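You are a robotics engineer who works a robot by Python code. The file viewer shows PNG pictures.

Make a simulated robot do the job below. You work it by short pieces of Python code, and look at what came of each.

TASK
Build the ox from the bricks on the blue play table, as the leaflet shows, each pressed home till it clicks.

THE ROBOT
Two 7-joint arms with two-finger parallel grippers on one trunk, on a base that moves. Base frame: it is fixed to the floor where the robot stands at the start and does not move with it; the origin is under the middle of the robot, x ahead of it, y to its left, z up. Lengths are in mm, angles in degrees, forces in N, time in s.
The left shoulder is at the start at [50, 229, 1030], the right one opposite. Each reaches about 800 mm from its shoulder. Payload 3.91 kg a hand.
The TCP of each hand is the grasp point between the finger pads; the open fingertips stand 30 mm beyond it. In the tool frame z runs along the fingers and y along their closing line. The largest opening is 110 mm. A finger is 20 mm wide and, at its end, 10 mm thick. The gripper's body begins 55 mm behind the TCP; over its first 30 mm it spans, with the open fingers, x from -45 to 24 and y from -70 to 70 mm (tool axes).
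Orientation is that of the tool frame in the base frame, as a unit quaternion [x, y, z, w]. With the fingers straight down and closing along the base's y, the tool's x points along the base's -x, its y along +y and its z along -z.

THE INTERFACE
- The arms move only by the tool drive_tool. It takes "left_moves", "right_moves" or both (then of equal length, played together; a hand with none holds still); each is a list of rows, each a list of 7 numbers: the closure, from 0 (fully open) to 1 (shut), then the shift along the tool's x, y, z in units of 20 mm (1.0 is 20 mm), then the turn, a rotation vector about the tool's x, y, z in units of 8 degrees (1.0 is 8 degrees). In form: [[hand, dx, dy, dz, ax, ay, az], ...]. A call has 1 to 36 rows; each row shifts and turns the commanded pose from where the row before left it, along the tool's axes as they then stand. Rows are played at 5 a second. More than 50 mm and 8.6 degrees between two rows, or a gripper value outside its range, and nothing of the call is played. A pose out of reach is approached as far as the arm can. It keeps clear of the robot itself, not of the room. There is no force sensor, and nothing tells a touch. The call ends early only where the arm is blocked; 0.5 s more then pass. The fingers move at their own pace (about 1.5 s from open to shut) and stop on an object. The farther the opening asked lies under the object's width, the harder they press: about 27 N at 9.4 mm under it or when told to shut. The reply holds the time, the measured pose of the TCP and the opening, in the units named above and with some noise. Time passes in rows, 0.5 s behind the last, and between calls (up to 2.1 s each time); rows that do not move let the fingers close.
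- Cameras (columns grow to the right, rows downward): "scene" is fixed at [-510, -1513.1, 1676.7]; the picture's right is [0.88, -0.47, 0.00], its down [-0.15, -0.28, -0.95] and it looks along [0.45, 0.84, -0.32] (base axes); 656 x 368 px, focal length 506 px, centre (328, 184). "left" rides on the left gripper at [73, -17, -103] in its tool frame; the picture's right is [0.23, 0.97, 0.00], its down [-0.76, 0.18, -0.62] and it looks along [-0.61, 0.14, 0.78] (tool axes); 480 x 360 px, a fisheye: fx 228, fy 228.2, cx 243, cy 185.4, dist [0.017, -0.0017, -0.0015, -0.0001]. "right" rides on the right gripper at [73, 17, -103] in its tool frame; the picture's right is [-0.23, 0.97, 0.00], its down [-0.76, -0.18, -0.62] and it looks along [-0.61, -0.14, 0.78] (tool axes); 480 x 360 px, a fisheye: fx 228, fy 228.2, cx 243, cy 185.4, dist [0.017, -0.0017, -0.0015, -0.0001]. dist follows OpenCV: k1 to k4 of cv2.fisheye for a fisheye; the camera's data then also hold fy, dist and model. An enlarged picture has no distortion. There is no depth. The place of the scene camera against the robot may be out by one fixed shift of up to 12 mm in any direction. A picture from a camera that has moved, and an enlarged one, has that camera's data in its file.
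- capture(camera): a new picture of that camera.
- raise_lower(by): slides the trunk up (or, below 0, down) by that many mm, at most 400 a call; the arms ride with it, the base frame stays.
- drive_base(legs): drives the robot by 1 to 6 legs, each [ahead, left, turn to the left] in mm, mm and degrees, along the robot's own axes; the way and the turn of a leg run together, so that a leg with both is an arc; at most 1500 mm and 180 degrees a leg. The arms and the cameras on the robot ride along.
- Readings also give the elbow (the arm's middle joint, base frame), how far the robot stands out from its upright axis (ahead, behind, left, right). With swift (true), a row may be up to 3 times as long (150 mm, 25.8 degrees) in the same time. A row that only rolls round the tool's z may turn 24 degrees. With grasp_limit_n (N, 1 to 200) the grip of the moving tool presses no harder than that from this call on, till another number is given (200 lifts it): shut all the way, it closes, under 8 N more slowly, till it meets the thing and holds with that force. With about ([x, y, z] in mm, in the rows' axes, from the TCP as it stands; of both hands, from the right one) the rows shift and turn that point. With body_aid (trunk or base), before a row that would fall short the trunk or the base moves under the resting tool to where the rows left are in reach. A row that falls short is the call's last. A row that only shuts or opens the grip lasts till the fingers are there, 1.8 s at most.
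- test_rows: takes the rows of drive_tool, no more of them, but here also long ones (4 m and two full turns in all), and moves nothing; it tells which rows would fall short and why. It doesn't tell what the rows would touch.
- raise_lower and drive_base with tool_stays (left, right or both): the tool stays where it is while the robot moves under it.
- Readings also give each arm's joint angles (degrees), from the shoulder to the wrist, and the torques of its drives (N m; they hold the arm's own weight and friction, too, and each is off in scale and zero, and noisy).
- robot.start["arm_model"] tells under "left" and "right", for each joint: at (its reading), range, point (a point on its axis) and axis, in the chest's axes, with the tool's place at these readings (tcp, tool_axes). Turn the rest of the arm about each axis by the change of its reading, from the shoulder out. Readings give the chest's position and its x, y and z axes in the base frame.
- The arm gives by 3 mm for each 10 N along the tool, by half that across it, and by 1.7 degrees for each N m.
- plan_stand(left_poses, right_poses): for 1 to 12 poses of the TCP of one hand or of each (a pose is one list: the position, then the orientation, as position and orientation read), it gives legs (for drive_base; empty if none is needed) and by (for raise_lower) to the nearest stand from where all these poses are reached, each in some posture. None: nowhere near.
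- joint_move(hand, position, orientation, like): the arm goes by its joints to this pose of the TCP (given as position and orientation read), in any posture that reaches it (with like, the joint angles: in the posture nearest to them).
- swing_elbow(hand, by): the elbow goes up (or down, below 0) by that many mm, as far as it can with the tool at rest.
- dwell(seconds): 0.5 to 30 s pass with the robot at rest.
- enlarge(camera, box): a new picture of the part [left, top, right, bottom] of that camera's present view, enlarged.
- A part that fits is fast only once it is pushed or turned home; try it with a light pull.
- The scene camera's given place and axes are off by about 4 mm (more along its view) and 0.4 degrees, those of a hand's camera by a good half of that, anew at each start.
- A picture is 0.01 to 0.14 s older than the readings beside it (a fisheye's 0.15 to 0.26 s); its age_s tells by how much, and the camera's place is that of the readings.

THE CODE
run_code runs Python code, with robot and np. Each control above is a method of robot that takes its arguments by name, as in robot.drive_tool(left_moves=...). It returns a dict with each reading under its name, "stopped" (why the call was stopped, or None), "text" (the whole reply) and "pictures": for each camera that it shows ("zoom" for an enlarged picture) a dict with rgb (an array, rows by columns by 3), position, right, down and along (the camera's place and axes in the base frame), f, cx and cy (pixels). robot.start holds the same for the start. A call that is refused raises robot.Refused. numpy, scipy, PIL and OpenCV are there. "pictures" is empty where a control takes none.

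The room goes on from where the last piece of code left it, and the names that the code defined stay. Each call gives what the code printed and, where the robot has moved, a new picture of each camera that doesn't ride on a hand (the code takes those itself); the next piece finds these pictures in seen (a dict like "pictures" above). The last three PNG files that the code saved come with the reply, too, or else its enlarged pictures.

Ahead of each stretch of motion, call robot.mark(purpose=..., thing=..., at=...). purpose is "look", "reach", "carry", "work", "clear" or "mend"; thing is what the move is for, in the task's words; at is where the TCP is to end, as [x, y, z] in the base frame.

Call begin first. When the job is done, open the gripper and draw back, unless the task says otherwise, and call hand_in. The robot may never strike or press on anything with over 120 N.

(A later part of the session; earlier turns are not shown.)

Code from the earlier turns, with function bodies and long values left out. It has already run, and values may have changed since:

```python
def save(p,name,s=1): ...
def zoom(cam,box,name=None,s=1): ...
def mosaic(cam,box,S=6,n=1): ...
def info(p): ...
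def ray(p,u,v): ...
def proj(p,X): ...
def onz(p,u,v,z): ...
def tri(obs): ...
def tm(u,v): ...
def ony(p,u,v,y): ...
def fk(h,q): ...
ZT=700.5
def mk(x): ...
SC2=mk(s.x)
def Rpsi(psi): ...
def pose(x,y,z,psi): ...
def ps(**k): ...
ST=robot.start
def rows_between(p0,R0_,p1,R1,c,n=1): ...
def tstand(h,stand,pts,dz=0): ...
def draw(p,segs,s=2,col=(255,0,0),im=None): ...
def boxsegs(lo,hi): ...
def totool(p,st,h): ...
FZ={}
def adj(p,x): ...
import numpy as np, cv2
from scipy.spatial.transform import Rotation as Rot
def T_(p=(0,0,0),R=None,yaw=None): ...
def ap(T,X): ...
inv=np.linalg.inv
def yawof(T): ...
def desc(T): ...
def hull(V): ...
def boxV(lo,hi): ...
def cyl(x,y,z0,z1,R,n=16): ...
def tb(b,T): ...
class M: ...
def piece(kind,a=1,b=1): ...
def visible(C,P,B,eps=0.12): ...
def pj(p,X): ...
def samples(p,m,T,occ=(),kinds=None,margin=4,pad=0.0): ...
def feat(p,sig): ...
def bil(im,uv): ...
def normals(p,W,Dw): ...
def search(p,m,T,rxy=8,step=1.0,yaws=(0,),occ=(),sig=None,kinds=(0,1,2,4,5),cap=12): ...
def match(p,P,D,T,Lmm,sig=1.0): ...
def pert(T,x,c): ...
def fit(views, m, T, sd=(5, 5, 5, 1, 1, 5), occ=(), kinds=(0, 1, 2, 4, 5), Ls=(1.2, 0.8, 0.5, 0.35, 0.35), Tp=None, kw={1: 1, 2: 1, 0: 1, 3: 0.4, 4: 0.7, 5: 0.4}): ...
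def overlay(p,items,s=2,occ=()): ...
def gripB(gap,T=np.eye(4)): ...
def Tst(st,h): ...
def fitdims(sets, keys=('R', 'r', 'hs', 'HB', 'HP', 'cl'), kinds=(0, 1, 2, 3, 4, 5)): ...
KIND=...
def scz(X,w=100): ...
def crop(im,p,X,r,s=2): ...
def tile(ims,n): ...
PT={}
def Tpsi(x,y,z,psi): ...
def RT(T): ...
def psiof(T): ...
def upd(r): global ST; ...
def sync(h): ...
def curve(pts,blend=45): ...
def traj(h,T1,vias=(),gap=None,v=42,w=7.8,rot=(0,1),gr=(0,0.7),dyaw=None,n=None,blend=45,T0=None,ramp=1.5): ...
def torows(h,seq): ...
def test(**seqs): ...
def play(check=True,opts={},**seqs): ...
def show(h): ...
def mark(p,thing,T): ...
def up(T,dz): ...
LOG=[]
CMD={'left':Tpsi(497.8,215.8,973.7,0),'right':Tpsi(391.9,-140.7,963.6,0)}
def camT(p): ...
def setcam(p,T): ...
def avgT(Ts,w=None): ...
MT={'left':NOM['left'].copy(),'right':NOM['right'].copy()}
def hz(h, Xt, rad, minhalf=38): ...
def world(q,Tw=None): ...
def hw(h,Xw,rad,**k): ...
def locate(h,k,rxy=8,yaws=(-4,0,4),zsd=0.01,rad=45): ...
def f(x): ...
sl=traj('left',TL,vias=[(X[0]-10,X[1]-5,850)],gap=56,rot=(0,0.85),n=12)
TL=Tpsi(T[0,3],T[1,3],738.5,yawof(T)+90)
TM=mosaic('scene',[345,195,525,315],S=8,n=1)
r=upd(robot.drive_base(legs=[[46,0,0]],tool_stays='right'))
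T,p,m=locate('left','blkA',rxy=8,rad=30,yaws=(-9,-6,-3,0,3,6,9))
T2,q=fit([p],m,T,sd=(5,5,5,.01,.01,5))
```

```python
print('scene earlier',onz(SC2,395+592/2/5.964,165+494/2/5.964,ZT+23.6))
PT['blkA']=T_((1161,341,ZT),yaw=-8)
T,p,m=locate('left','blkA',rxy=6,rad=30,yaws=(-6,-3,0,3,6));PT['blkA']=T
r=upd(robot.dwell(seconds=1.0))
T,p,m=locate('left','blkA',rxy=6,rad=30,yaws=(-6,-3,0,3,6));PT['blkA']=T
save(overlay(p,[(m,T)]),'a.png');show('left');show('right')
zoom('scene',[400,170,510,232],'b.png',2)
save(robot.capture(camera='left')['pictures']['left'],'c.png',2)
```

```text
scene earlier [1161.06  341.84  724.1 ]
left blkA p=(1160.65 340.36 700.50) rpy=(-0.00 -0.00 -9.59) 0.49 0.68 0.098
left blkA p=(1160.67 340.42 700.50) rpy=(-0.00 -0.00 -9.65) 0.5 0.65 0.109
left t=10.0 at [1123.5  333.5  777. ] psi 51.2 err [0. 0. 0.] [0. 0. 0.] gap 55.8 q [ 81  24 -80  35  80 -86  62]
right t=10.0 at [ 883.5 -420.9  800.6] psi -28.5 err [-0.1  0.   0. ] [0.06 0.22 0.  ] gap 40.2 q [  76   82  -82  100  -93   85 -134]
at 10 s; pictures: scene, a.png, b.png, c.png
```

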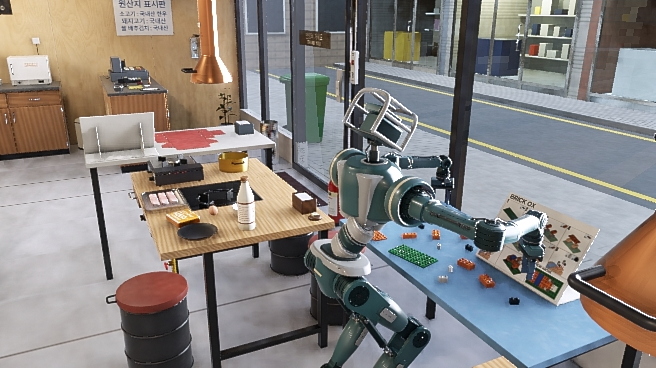

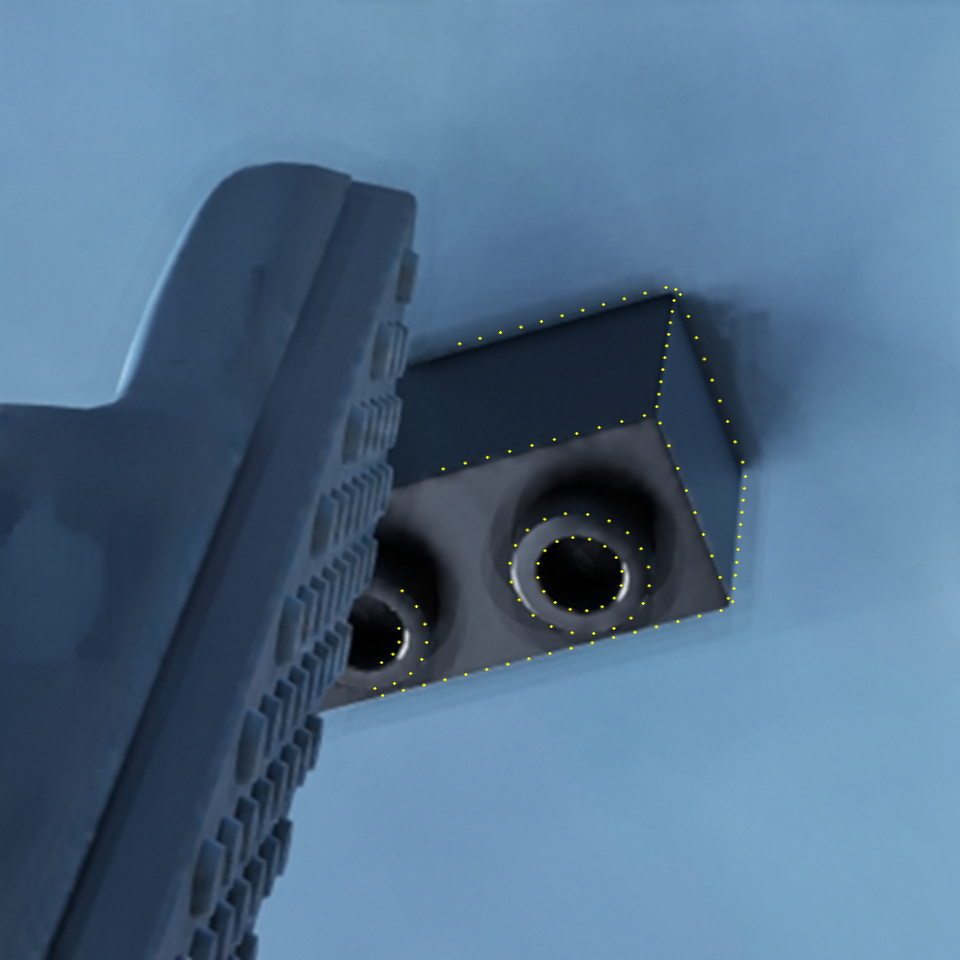

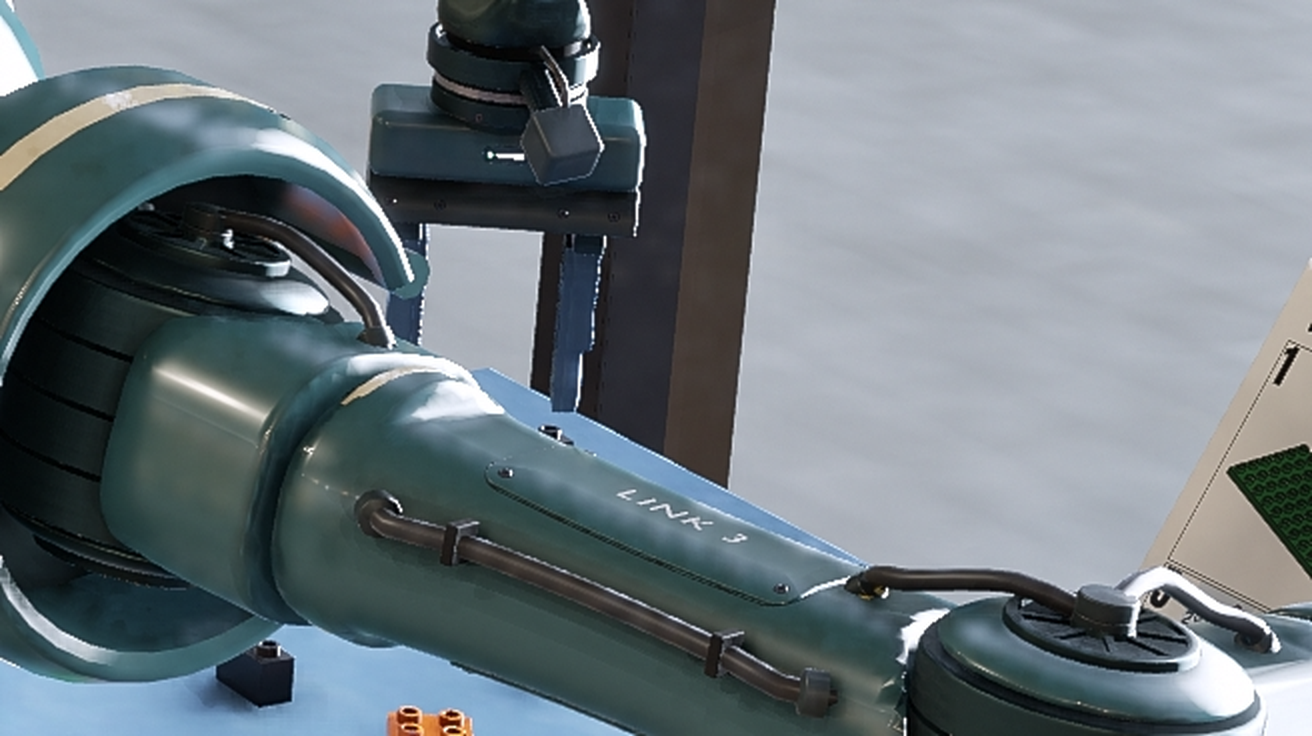

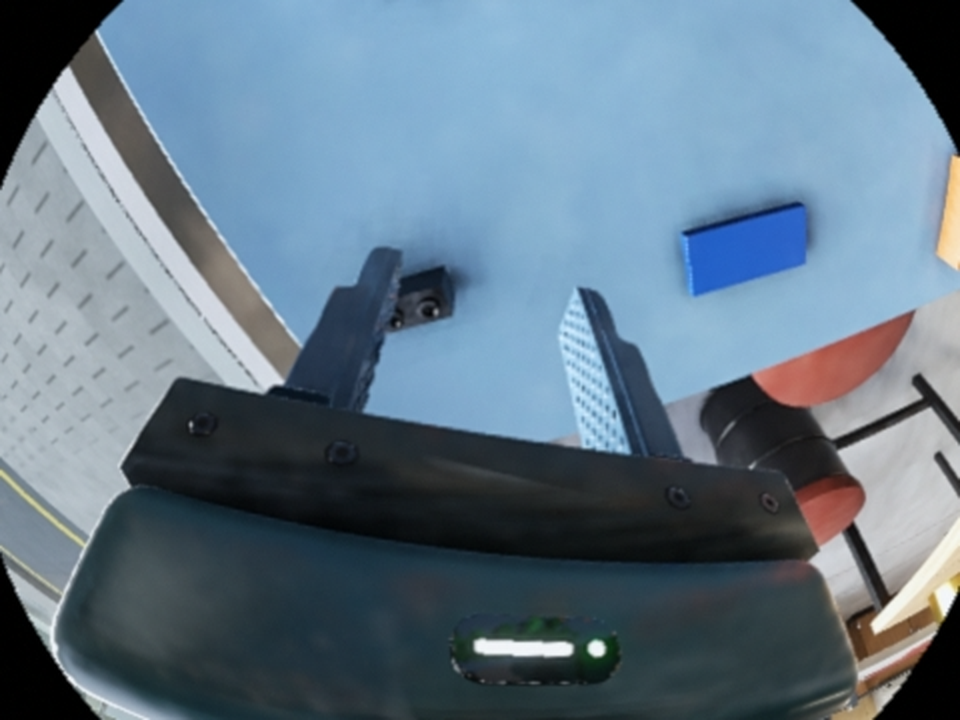

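```python
mark('mend','black 1x2 brick (leg)',CMD['left'])
r=upd(robot.drive_base(legs=[[-28,8,-22]],tool_stays='both'));print(r['text'])
for h in CMD:
    sync(h);CMD[h]=Tpsi(*CMD[h][:3,3],psiof(CMD[h]))
T=PT['blkA'];TL=Tpsi(T[0,3],T[1,3],738.5,yawof(T)+90)
print(test(left=traj('left',TL,gap=56,vias=[TL[:3,3]+[0,0,35]],rot=(0,.6))))
```

```text
STOPPED: stopped in leg 1: the robot was blocked (the scanner: something stands in the base's way); the commanded pose is now the measured one
time: 14.5
left_position: [1124.2, 332.7, 777.4]
left_orientation: [-0.428, 0.904, 0.0, -0.001]
left_finger_gap: 55.8
left_joint angles: [76.5, 45.3, -76.2, 52.7, 80.0, -87.6, 69.6]
left_joint torques: [10.15, 1.81, 5.13, -0.05, 0.06, -0.04, 0.0]
left_elbow: [830.7, 410.9, 980.4]
right_position: [883.1, -423.8, 800.6]
right_orientation: [0.25, 0.968, 0.001, -0.003]
right_finger_gap: 40.2
right_joint angles: [78.5, 58.6, -81.1, 85.2, -95.8, 88.9, -137.2]
right_joint torques: [14.61, 1.29, 9.81, 0.52, -0.03, 0.15, -0.02]
right_elbow: [589.5, -475.5, 1002.4]
trunk travel left (down, up): [-253.0, 250.0]
robot x, y, heading: [472.9, 47.3, -12.2]
stands out: [637.0, 295.0, 500.0, 546.0]
chest position: [470.2, 44.5, 1032.2]
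chest axes: [[0.9769, -0.2138, 0.0], [0.2138, 0.9769, 0.0], [0.0, 0.0, 1.0]]
stopped in leg 1: the robot was blocked (the scanner: something stands in the base's way); the commanded pose is now the measured one
every row is in reach
at 14 s; pictures: scene
```

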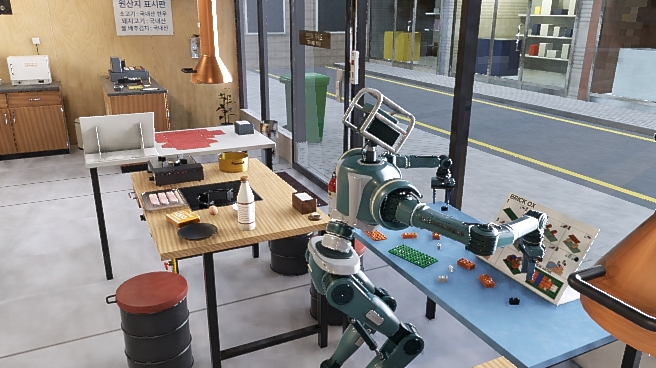

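```python
T,p,m=locate('left','blkA',rxy=4,rad=30,yaws=(-3,0,3));PT['blkA']=T
TL=Tpsi(T[0,3],T[1,3],738.5,yawof(T)+90)
mark('reach','black 1x2 brick (leg)',TL)
r=play(left=traj('left',TL,gap=56,vias=[TL[:3,3]+[0,0,36]],rot=(0,.55),v=20,blend=14))
T,p,m=locate('left','blkA',rxy=5,rad=28,yaws=(-3,0,3))
T2,q=fit([p],m,T,sd=(5,5,5,.01,.01,5));print(desc(T2),q);print(desc(inv(p['Tw'])@T),desc(inv(p['Tw'])@T2))
pf=hz('left',(0,0,25),42);FG1=pf
im=draw(pf,boxsegs([-10,pf['gap']/2,-30],[10,pf['gap']/2+10,30])+boxsegs([-10,-pf['gap']/2-10,-30],[10,-pf['gap']/2,30]),im=overlay(world(pf),[(m,T2)]));save(im,'b.png')
```

```text
left blkA p=(1160.56 340.28 700.50) rpy=(-0.00 -0.00 -9.54) 0.49 0.66 0.101
left t=16.1 at [1160.8  338.7  738. ] psi 80.6 err [ 0.2 -1.6 -0.5] [0.03 0.32 0.14] gap 55.8 q [ 76  29 -74  20  77 -82  83]
left blkA p=(1160.42 339.27 700.50) rpy=(-0.00 -0.00 -8.52) 0.42 0.59 0.133
p=(1160.97 342.69 694.84) rpy=(-0.00 0.00 -9.05) {'n': 192, 'good': 0.88, 'rms': 0.078, 'sd': array([0.03, 0.16, 0.26, 0.01, 0.01, 0.2 ])}
p=(0.45 -0.49 37.03) rpy=(179.98 0.32 -90.94) p=(-3.01 -0.49 42.69) rpy=(179.98 0.32 -90.41)
at 16 s; pictures: scene, b.png
```

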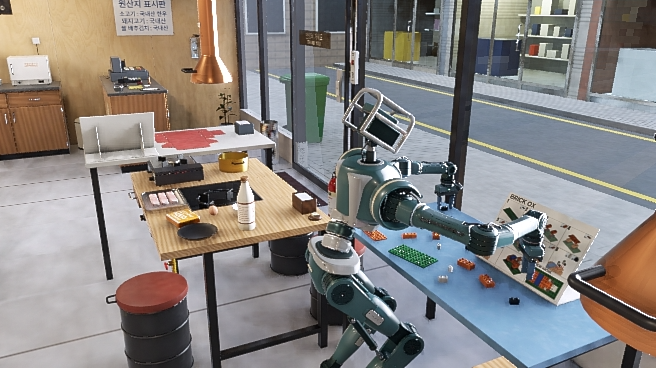

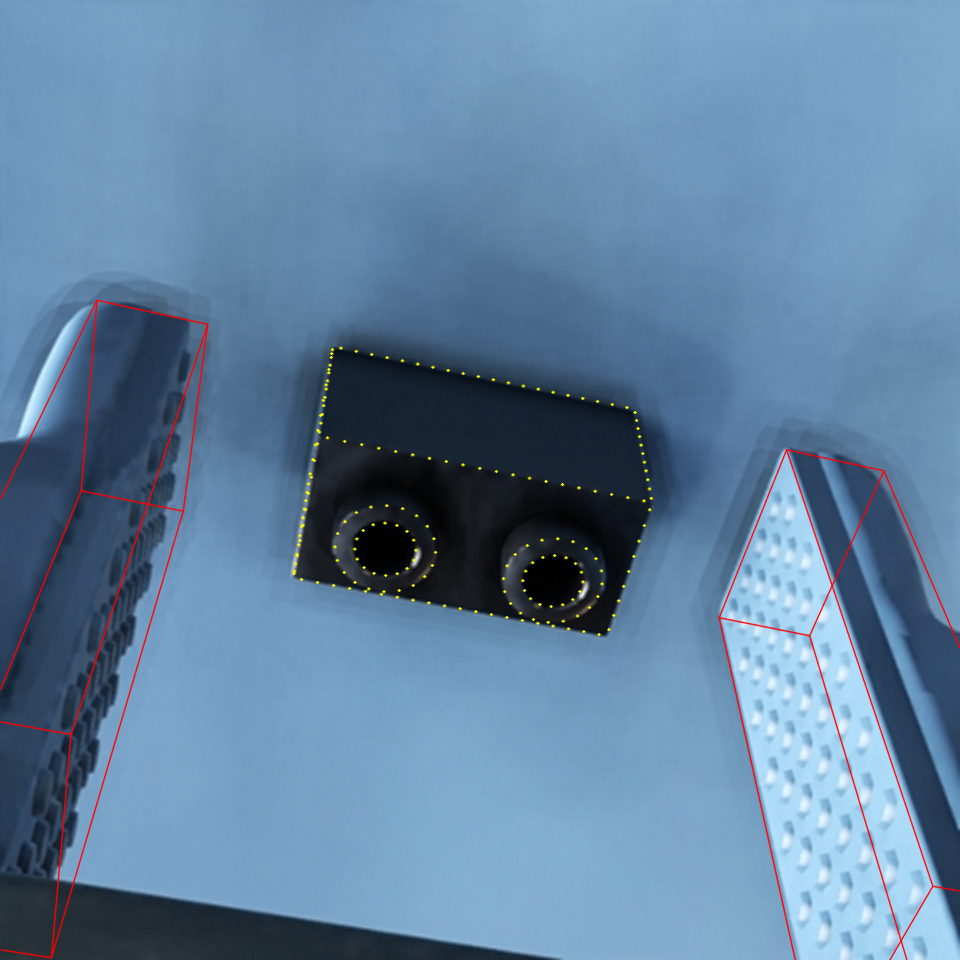

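```python
for kinds in ((1,2),(2,),(0,4,5)):
    T3,q=fit([p],m,T2,sd=(5,5,5,.01,.01,5),kinds=kinds);print(kinds,desc(inv(p['Tw'])@T3),q)
def cutat(pp,X,r=30,s=6):
    u,v=pj(pp,np.array(X,float));u0=int(u)-r;v0=int(v)-r
    im=cv2.resize(pp['rgb'][v0:v0+2*r,u0:u0+2*r],None,fx=s,fy=s,interpolation=cv2.INTER_CUBIC);print(u0,v0,pp['f']);return im
F0=[setcam(q,MT['left']) for q in FZ['left']]
ims=[cutat(F0[0],(10,-56,30)),cutat(F0[1],(10,55,30)),cutat(F0[1],(-10,55,30)),cutat(FG1,(10,-29,30)),cutat(FG1,(10,28,30)),cutat(FG1,(-10,28,30))]
save(tile(ims,3),'a.png')
```

```text
(1, 2) p=(-2.09 -0.74 41.26) rpy=(179.98 0.32 -90.26) {'n': 72, 'good': 0.89, 'rms': 0.07, 'sd': array([0.05, 0.35, 0.55, 0.01, 0.01, 0.36])}
(2,) p=(-2.01 -0.75 41.17) rpy=(179.98 0.32 -90.26) {'n': 32, 'good': 1.0, 'rms': 0.053, 'sd': array([0.07, 0.51, 0.81, 0.01, 0.01, 0.5 ])}
(0, 4, 5) p=(-3.14 -0.44 42.91) rpy=(179.98 0.32 -90.45) {'n': 120, 'good': 0.98, 'rms': 0.064, 'sd': array([0.04, 0.17, 0.29, 0.01, 0.01, 0.24])}
313 92 925.5
83 68 956.7
29 168 956.7
67 130 762.8
363 194 762.8
330 278 762.8
at 16 s; pictures: a.png
```

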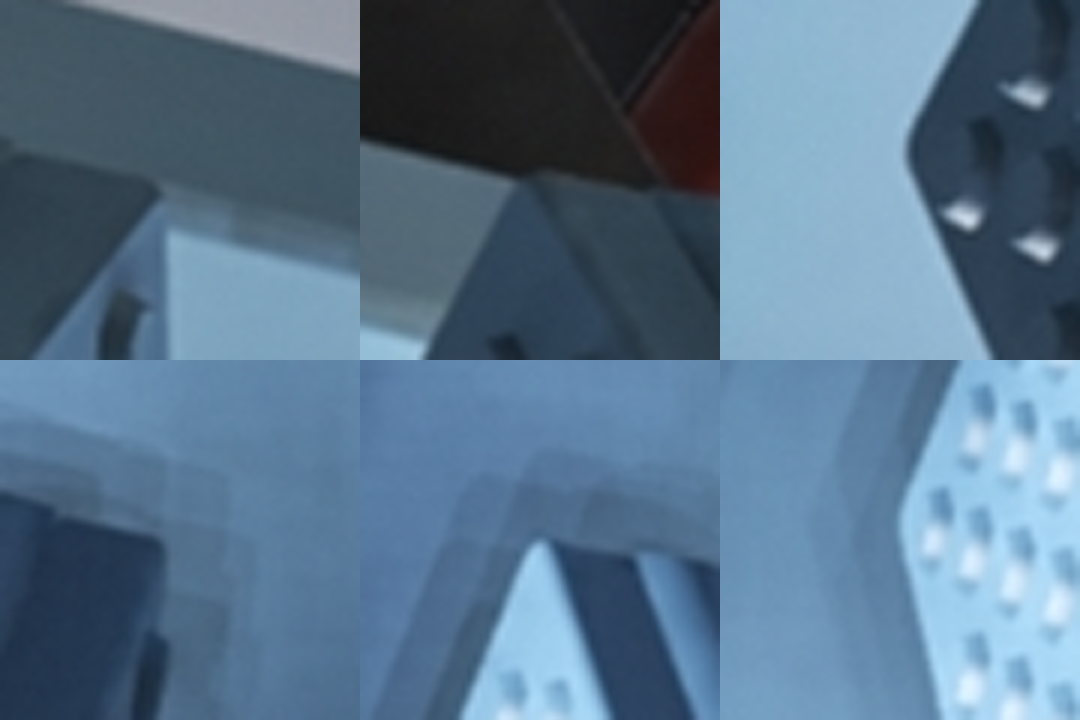

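```python
def sh(p,dy):
    q=dict(p);q['position']=p['position']+[0,dy,0];return q
d=(110-55.8)/2
print(tri([(F0[0],313+162/6,92+190/6),(sh(FG1,-d),67+164/6,130+(542-360)/6)]))
print(tri([(F0[1],83+(530-360)/6,68+172/6),(sh(FG1,d),363+(541-360)/6,194+(538-360)/6)]))
print(tri([(F0[1],29+(905-720)/6,168+152/6),(sh(FG1,d),330+(897-720)/6,278+(522-360)/6)]))
```

```text
(array([  9.34, -56.84,  31.12]), [0.08791099775734167, 0.08791099775732855])
(array([ 9.49, 55.43, 31.63]), [0.005468705996754464, 0.0054687059967813475])
(array([-9.38, 54.86, 30.6 ]), [0.06412296546929766, 0.06412296546928008])
at 16 s; pictures: none, as the robot has not moved
```

```python
MT['left'][:3,3]=[71.3,-16.5,-103.3]
mark('reach','black 1x2 brick (leg)',CMD['left'])
r=play(left=[(CMD['left'],0)],check=False)
HELD={}
def held(h,k,Tp,rad=None,sd=(2,2,2,1,1,2),srch=True):
    m=piece(*KIND[k]);ext=np.abs(m.P[:,:2]).max()
    p=hz(h,ap(Tp,[0,0,m.H*.7]),rad or ext+8);rnd=KIND[k][0] in('round','rplate')
    T=Tp
    if srch: T,s=search(p,m,Tp,rxy=3,step=.5,yaws=(0,) if rnd else (-2,-1,0,1,2))
    T,q=fit([p],m,T,sd=sd);print('held',k,desc(T),q)
    return T,p,m
Tb,p,m=held('left','blkA',T_((-2,0,40),Rot.from_euler('xyz',[180,0,-90],degrees=True)),sd=(3,3,3,.01,.01,2))
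for kinds in ((1,2),(0,4,5)):
    T3,q=fit([p],m,Tb,sd=(5,5,5,.01,.01,5),kinds=kinds);print(kinds,desc(T3),q)
save(overlay(p,[(m,Tb)]),'a.png')
```

```text
left t=16.9 at [1161.   338.6  737.5] psi 80.6 err [ 0.4 -1.7 -1. ] [0.17 0.15 0.14] gap 30.6 q [ 76  29 -74  20  77 -82  83]
held blkA p=(-3.03 0.02 37.51) rpy=(-180.00 -0.00 -90.55) {'n': 129, 'good': 0.95, 'rms': 0.071, 'sd': array([0.21, 0.06, 0.35, 0.01, 0.01, 0.22])}
(1, 2) p=(-2.54 -0.09 36.79) rpy=(-180.00 -0.00 -90.48) {'n': 72, 'good': 0.94, 'rms': 0.076, 'sd': array([0.31, 0.08, 0.48, 0.01, 0.01, 0.33])}
(0, 4, 5) p=(-3.33 -0.22 37.98) rpy=(-180.00 -0.00 -90.53) {'n': 60, 'good': 0.98, 'rms': 0.049, 'sd': array([0.3 , 0.22, 0.5 , 0.01, 0.01, 0.26])}
at 17 s; pictures: scene, a.png
```

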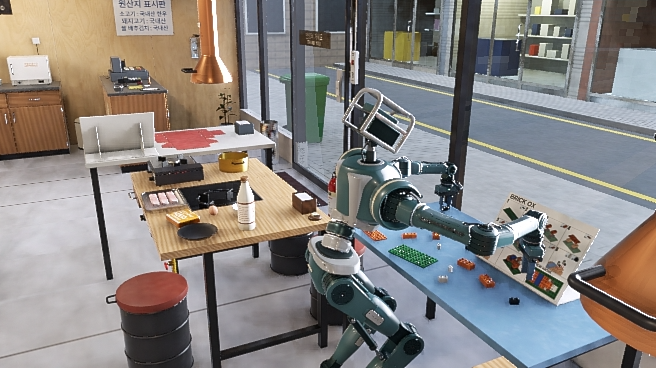

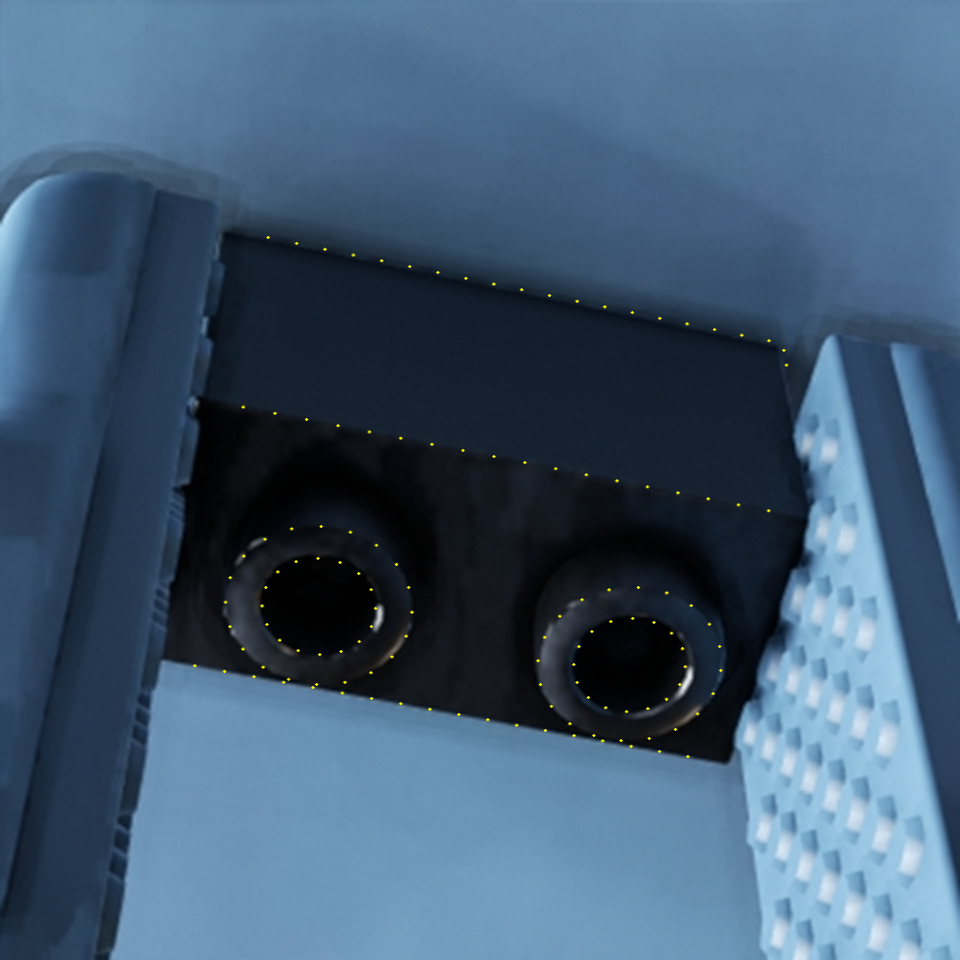

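```python
HELD['left']=Tb
TG=T_((700.3,-0.8,ZT),yaw=-77.15)
SLOT={'legTF':T_((-64,24,6.4)),'legTN':T_((-64,-24,6.4)),'legHF':T_((32,24,6.4)),'legHN':T_((32,-24,6.4)),
'hipT':T_((-64,0,25.6),yaw=90),'hipH':T_((32,0,25.6),yaw=90),'belly':T_((-16,0,44.8)),
'rump':T_((-64,0,51.2),yaw=180),'blue':T_((-32,0,51.2),yaw=90),'mid':T_((0,0,51.2),yaw=90),'front':T_((32,0,51.2),yaw=90),
'tile':T_((-32,0,70.4),yaw=90),'neck':T_((32,0,70.4)),'brow':T_((32,0,89.6),yaw=90),
'hornF':T_((24,24,96)),'hornN':T_((24,-24,96)),'eyeF':T_((40,24,96)),'eyeN':T_((40,-24,96)),'head':T_((32,0,96)),'nose':T_((64,0,89.6))}
def baseT():
    a=np.array(ST['chest axes']);return T_((*ST['chest position'][:2],0),yaw=np.degrees(np.arctan2(a[0][1],a[0][0])))
def leg_to(x,y,hd):
    B=baseT();dh=hd-yawof(B);d=Rot.from_euler('z',-(yawof(B)+dh/2),degrees=True).apply([x-B[0,3],y-B[1,3],0])
    return [float(d[0]),float(d[1]),float(dh)]
def resync():
    for h in CMD:
        sync(h);CMD[h]=Tpsi(*CMD[h][:3,3],psiof(CMD[h]))
def hold(seq,n=2): return seq+[seq[-1]]*n
Tt=TG@SLOT['legTF'];print(desc(Tt))
S2=T_((372,0,0))
Tmid=baseT()@inv(S2)@Tpsi(Tt[0,3]+25,Tt[1,3]+25,815,18)
print(desc(Tmid),leg_to(372,0,0))
mark('carry','black 1x2 brick (leg)',up(Tt,37.5))
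c=CMD['left'][:3,3]
r=play(left=traj('left',Tmid,vias=[c+[-5,-3,75]],rot=(.08,1)))
r=upd(robot.drive_base(legs=[leg_to(372,0,0)]));resync();print(desc(baseT()));show('left');show('right')
```

```text
p=(709.47 66.93 706.90) rpy=(0.00 0.00 -77.15)
p=(843.94 56.82 815.00) rpy=(180.00 0.00 -174.34) [-92.84603376484914, -54.800584067475896, 12.344859289284134]
left t=20.0 at [841.6  55.6 815.4] psi 5.8 err [-2.3 -1.2  0.4] [ 0.13 -0.22  0.19] gap 30.6 q [ 75  34 -80 120  80 -98 102]
p=(372.90 1.20 0.00) rpy=(0.00 0.00 -0.13)
left t=21.4 at [735.1  89.9 815.1] psi 18.1 err [0. 0. 0.] [ 0.13 -0.1   0.  ] gap 30.6 q [ 75  34 -80 120  80 -98 102]
right t=21.4 at [ 874.1 -369.9  800.7] psi -16.6 err [0. 0. 0.] [-0.1   0.13  0.  ] gap 40.2 q [  78   59  -81   85  -96   89 -137]
at 21 s; pictures: scene
```

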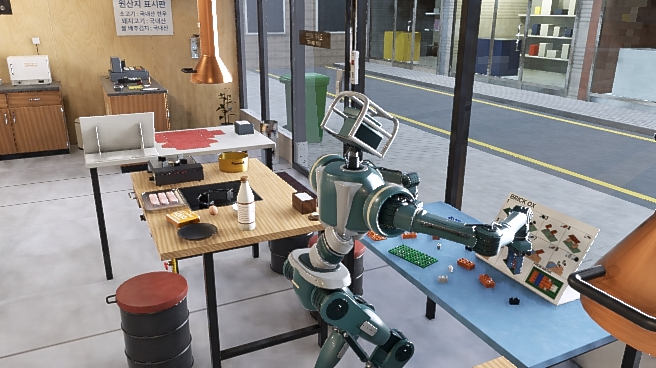

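```python
BUILT=[]
def structure(excl=()):
    m=piece('plate',12,6)
    for k,s in BUILT:
        if s not in excl: m=m+piece(*KIND[k]).tr(SLOT[s])
    return m
def flip(Tb,Tref,k):
    # choose among the piece's symmetric poses the one nearest to Tref
    kd=KIND[k]
    if kd[0]=='slope': return Tb
    y=yawof(inv(Tref)@Tb)
    if kd[0] in('round','rplate'): return Tb@T_(yaw=-y)
    st=90 if kd[1]==kd[2] else 180
    return Tb@T_(yaw=-st*round(y/st))
CAL=[]
def see(h,slot,k=None,rxy=3,pts=None,rad=38,sd=(5,5,5,.4,.4,3),kinds=(0,1,2,4,5)):
    Tw=Tst(ST,h);Tm=inv(Tw)@TG;ms=structure();c=SLOT[slot][:3,3]
    if pts is None:
        pts=[c+[0,0,0]]+[np.array([np.clip(c[0]+d,-70,70),0,c[2]]) for d in(-45,45)]
    V=[hz(h,ap(Tm,x),rad) for x in pts];occ=[]
    if k is not None:
        mb=piece(*KIND[k]);occ=[(np.c_[E[:,:3],E[:,3]-0.6],cc,r+1) for E,cc,r in mb.tr(HELD[h]).B]
    if rxy: Tm,s=search(V[0],ms,Tm,rxy=rxy,step=.6,yaws=(-.7,0,.7),occ=occ)
    Tm,q=fit(V,ms,Tm,sd=sd,occ=occ,kinds=kinds,Ls=(1.5,1.0,.6,.4,.35));Tm,q=fit(V,ms,Tm,sd=sd,occ=occ,kinds=kinds,Ls=(.5,.35))
    print('model in tool',desc(Tm),q);print('model in world',desc(V[0]['Tw']@Tm))
    CAL.append(dict(h=h,Tw=V[0]['Tw'],Tr=Tw,cmd=CMD[h].copy(),Tcm=inv(MT[h])@Tm,t=ST['time']))
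    return Tm,V,ms
def rel(Tm,slot,Tb,k):
    Ts=Tm@SLOT[slot];E=inv(Ts)@flip(Tb,Ts,k);print('piece vs slot',desc(E));return E
def aim(h,Tm,slot,Tb,k,dz):
    # commanded pose that puts the piece dz above its seat (x, y, z and yaw only)
    Ts=Tm@SLOT[slot]@T_((0,0,dz));Tb=flip(Tb,Ts,k)
    a=yawof(Ts@inv(Tb));D=T_(yaw=a);D[:3,3]=Ts[:3,3]-D[:3,:3]@Tb[:3,3]
    return CMD[h]@D
Tm,V,ms=see('left','legTF','blkA',rxy=5)
E=rel(Tm,'legTF',HELD['left'],'blkA')
save(overlay(V[0],[(ms,Tm),(piece(*KIND['blkA']),HELD['left'])]),'a.png')
print(desc(aim('left',Tm,'legTF',HELD['left'],'blkA',9)))
```

```text
model in tool p=(60.33 -76.23 114.00) rpy=(-179.95 0.41 -84.72) {'n': 2609, 'good': 0.95, 'rms': 0.069, 'sd': array([0.02, 0.01, 0.07, 0.08, 0.11, 0.02])}
model in world p=(701.40 0.08 700.91) rpy=(0.22 -0.32 -77.26)
piece vs slot p=(-17.20 32.15 70.62) rpy=(-0.01 0.42 5.83)
p=(707.62 65.89 753.58) rpy=(180.00 0.00 -167.77)
at 21 s; pictures: a.png
```

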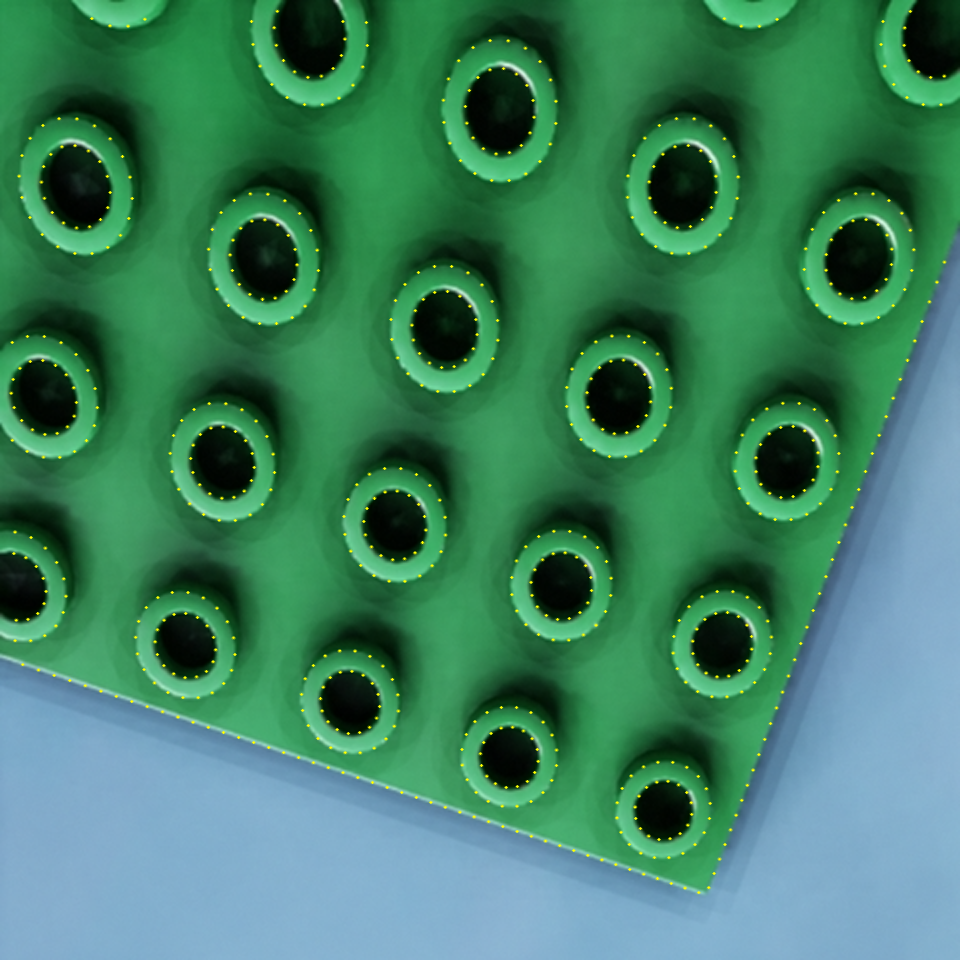

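```python
TG=T_((701.2,-0.2,ZT),yaw=-77.25)
T1=aim('left',Tm,'legTF',HELD['left'],'blkA',8.5)
mark('carry','black 1x2 brick (leg)',T1)
r=play(left=hold(traj('left',T1,vias=[T1[:3,3]+[3,3,22]],rot=(0,.7),v=22,blend=18),3))
Tb,pb,mb=held('left','blkA',HELD['left'],sd=(1,1,.7,.01,.01,1),srch=False);HELD['left']=Tb
Tm,V,ms=see('left','legTF','blkA')
E=rel(Tm,'legTF',Tb,'blkA')
save(overlay(V[0],[(ms,Tm),(mb,Tb)]),'a.png')
ps_=scz(ap(TG@SLOT['legTF'],[0,0,10]));save(overlay(ps_,[(ms,V[0]['Tw']@Tm),(mb,V[0]['Tw']@Tb)]),'b.png')
```

```text
left t=23.0 at [706.5  65.5 752.8] psi 12.5 err [-1.1 -0.4 -0.3] [0.34 0.04 0.28] gap 30.6 q [ 69  30 -86 120  70 -93 102]
held blkA p=(-3.32 0.14 37.92) rpy=(-180.00 0.00 -90.60) {'n': 129, 'good': 0.8, 'rms': 0.097, 'sd': array([0.2 , 0.06, 0.32, 0.01, 0.01, 0.22])}
model in tool p=(20.73 -63.24 51.65) rpy=(179.85 0.51 -90.34) {'n': 1781, 'good': 0.95, 'rms': 0.068, 'sd': array([0.03, 0.01, 0.06, 0.07, 0.09, 0.02])}
model in world p=(700.26 -0.07 700.85) rpy=(-0.07 -0.28 -77.20)
piece vs slot p=(0.89 0.39 7.96) rpy=(0.15 0.51 0.26)
at 23 s; pictures: scene, a.png, b.png
```

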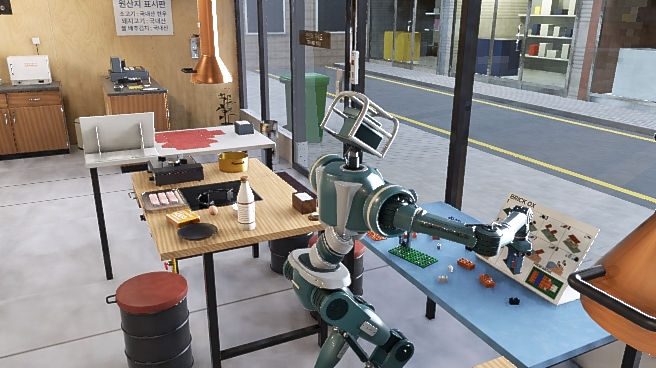

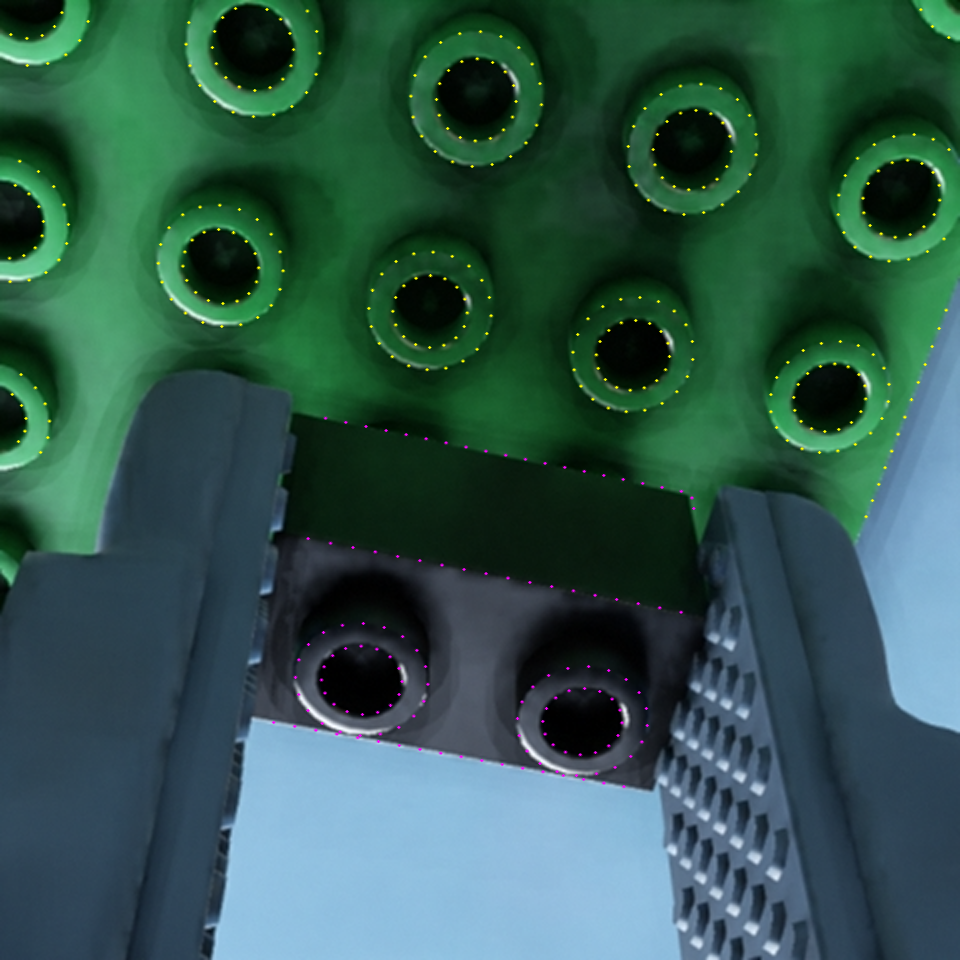

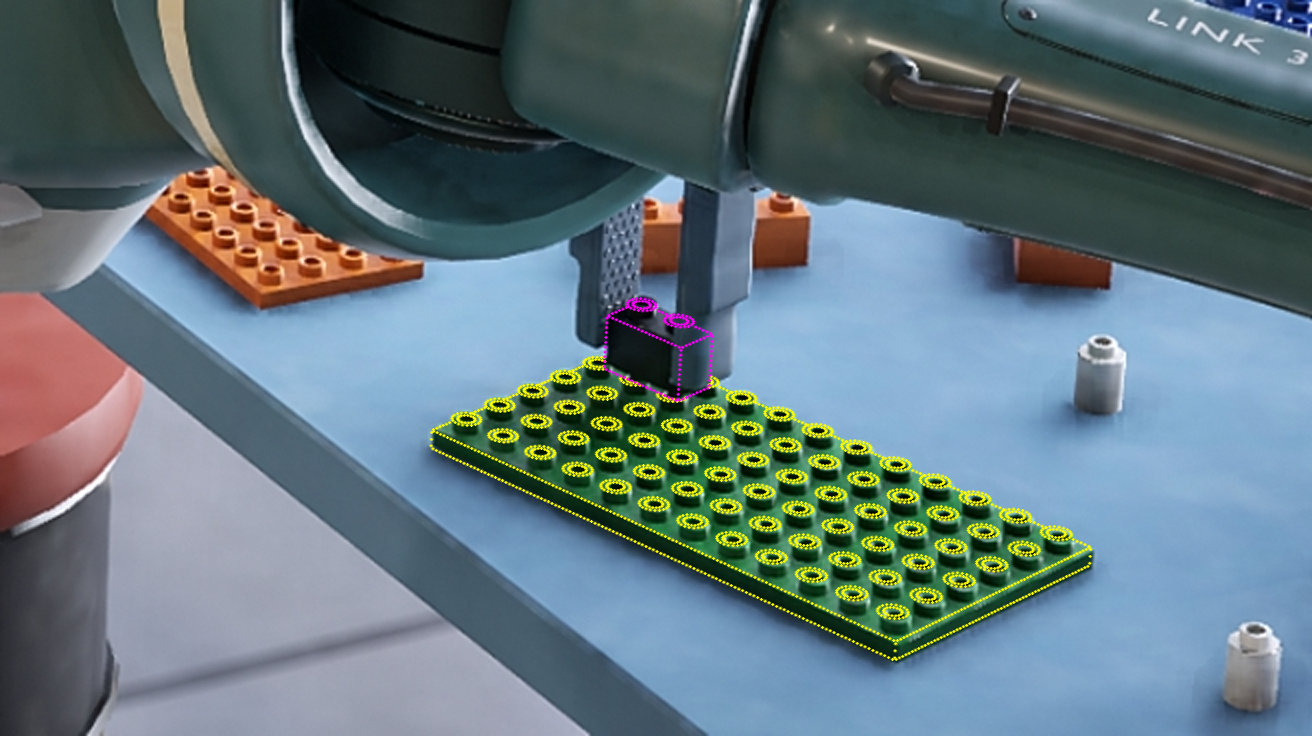

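```python
T1=aim('left',Tm,'legTF',Tb,'blkA',6.0);T0=aim('left',Tm,'legTF',Tb,'blkA',0)
mark('work','black 1x2 brick (leg)',T0)
seq=[(up(T0,z),0) for z in(7,5.5,4,2.5,1,0,0,0)]
r=play(left=seq);print(ST['left_joint torques'],LOG[-2]['left_joint torques'])
def look(h,slot,k,sdz=.7,**kw):
    global Tm,V,ms,Tb,pb,mb,E
    Tb,pb,mb=held(h,k,HELD[h],sd=(1,1,sdz,.01,.01,.01 if len(KIND[k])==1 else 1),srch=False)
    Tm,V,ms=see(h,slot,k,**kw);E=rel(Tm,slot,Tb,k)
    save(overlay(V[0],[(ms,Tm),(mb,Tb)]),'a.png')
look('left','legTF','blkA')
ps_=scz(ap(TG@SLOT['legTF'],[0,0,10]),w=60);save(ps_,'b.png',2)
```

```text
left t=24.7 at [706.4  66.4 745.9] psi 12.0 err [-0.6 -0.2  0.8] [ 0.13 -0.1   0.07] gap 30.6 q [ 68  30 -87 120  70 -93 101]
[6.46, -0.3, 4.23, 0.67, -0.03, 0.19, 0.02] [6.97, 0.46, 5.61, 1.08, 0.13, -0.02, 0.03]
held blkA p=(-3.39 0.12 38.06) rpy=(-180.00 0.00 -90.54) {'n': 129, 'good': 0.78, 'rms': 0.1, 'sd': array([0.2 , 0.07, 0.33, 0.01, 0.01, 0.22])}
model in tool p=(19.73 -64.76 46.89) rpy=(179.84 0.52 -90.84) {'n': 1810, 'good': 0.94, 'rms': 0.072, 'sd': array([0.03, 0.01, 0.06, 0.07, 0.09, 0.02])}
model in world p=(700.37 0.19 699.82) rpy=(0.01 -0.40 -77.17)
piece vs slot p=(-0.46 0.04 3.07) rpy=(0.15 0.52 -0.30)
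at 25 s; pictures: scene, a.png, b.png
```

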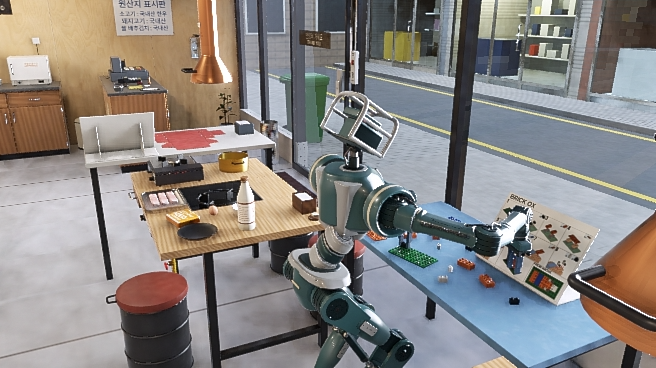

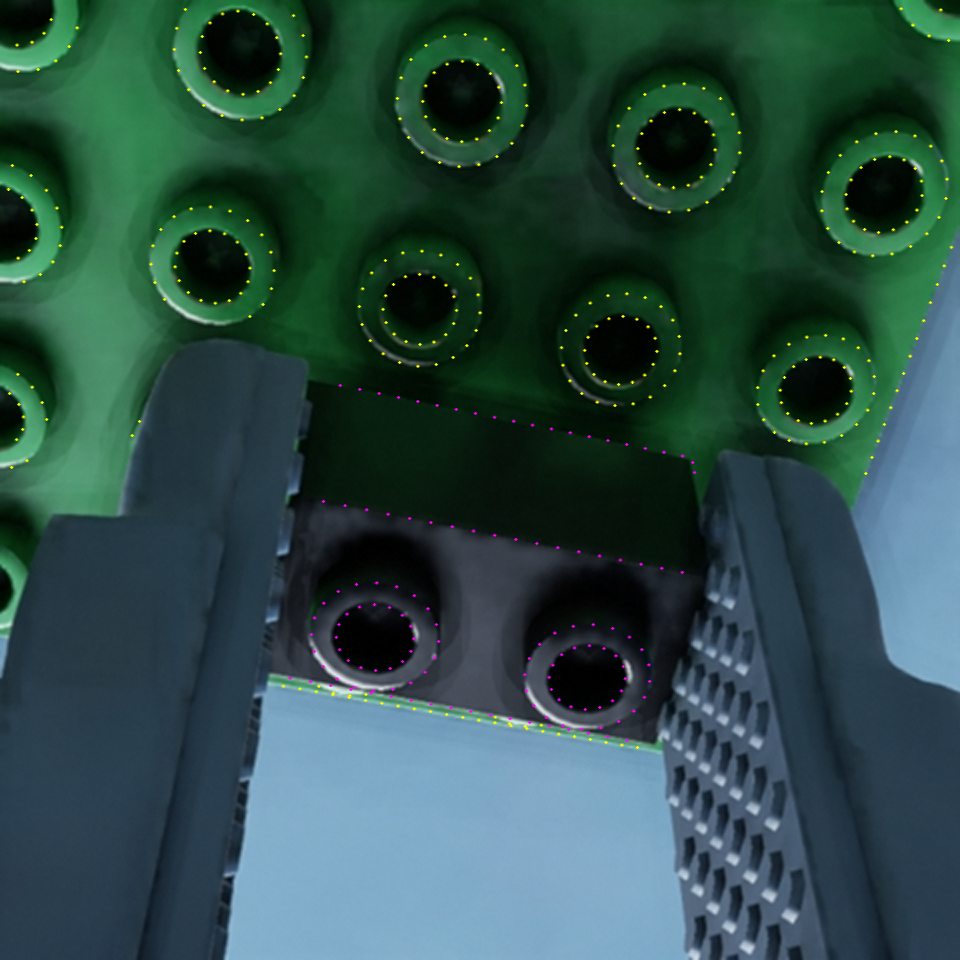

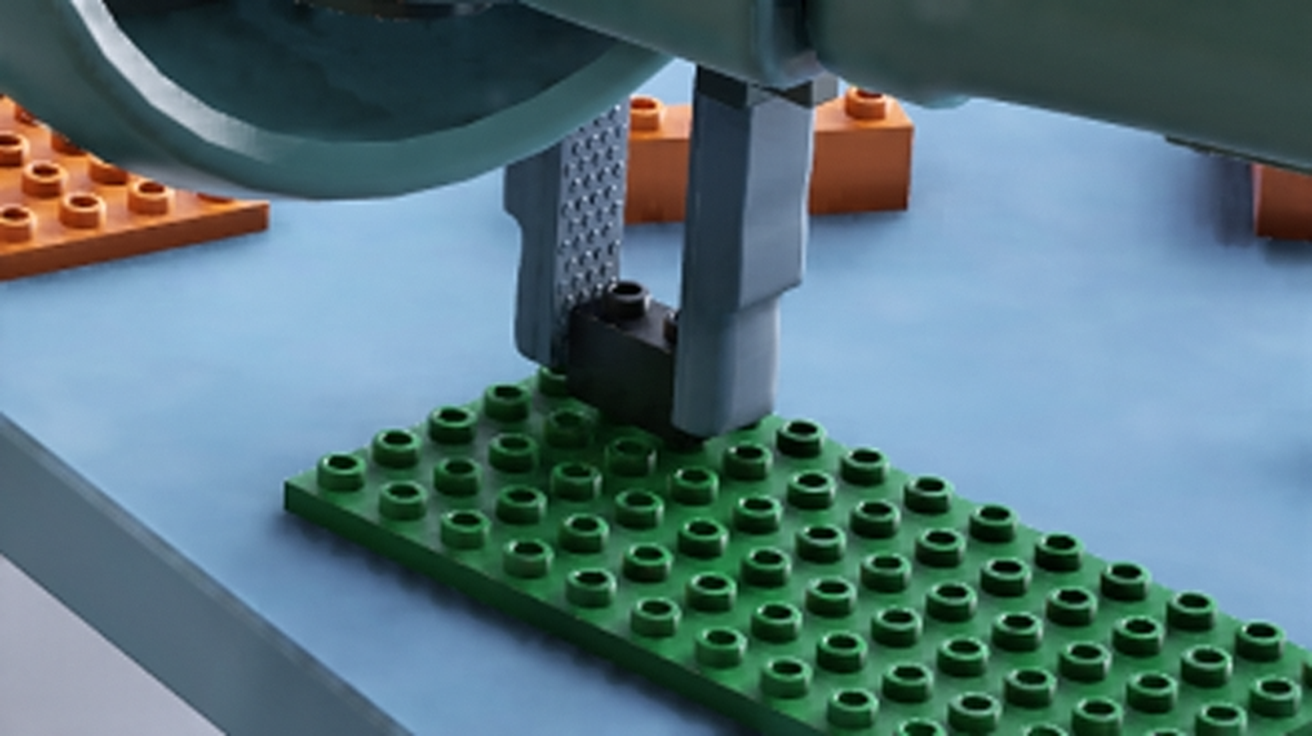

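```python
mark('work','black 1x2 brick (leg)',T0)
r=play(left=[(up(T0,z),0) for z in(-1.5,-3,-4,-4,-4)]);print(ST['left_joint torques'])
look('left','legTF','blkA')
ps_=scz(ap(TG@SLOT['legTF'],[0,0,10]),w=60);save(ps_,'b.png',2)
```

```text
left t=25.8 at [706.2  66.4 745.8] psi 11.9 err [-0.8 -0.2  4.7] [ 0.06 -0.57 -0.04] gap 30.6 q [ 68  30 -87 120  69 -93 101]
[3.72, 0.58, 1.36, -0.26, 0.17, 0.31, 0.03]
held blkA p=(-3.35 0.11 38.02) rpy=(-180.00 0.00 -90.52) {'n': 129, 'good': 0.77, 'rms': 0.099, 'sd': array([0.2 , 0.07, 0.33, 0.01, 0.01, 0.22])}
model in tool p=(19.80 -64.70 46.90) rpy=(179.44 0.27 -90.86) {'n': 1811, 'good': 0.94, 'rms': 0.074, 'sd': array([0.03, 0.01, 0.06, 0.07, 0.09, 0.02])}
model in world p=(700.39 0.13 699.92) rpy=(0.02 -0.38 -77.20)
piece vs slot p=(-0.42 0.03 3.03) rpy=(0.56 0.28 -0.33)
at 26 s; pictures: scene, a.png, b.png
```

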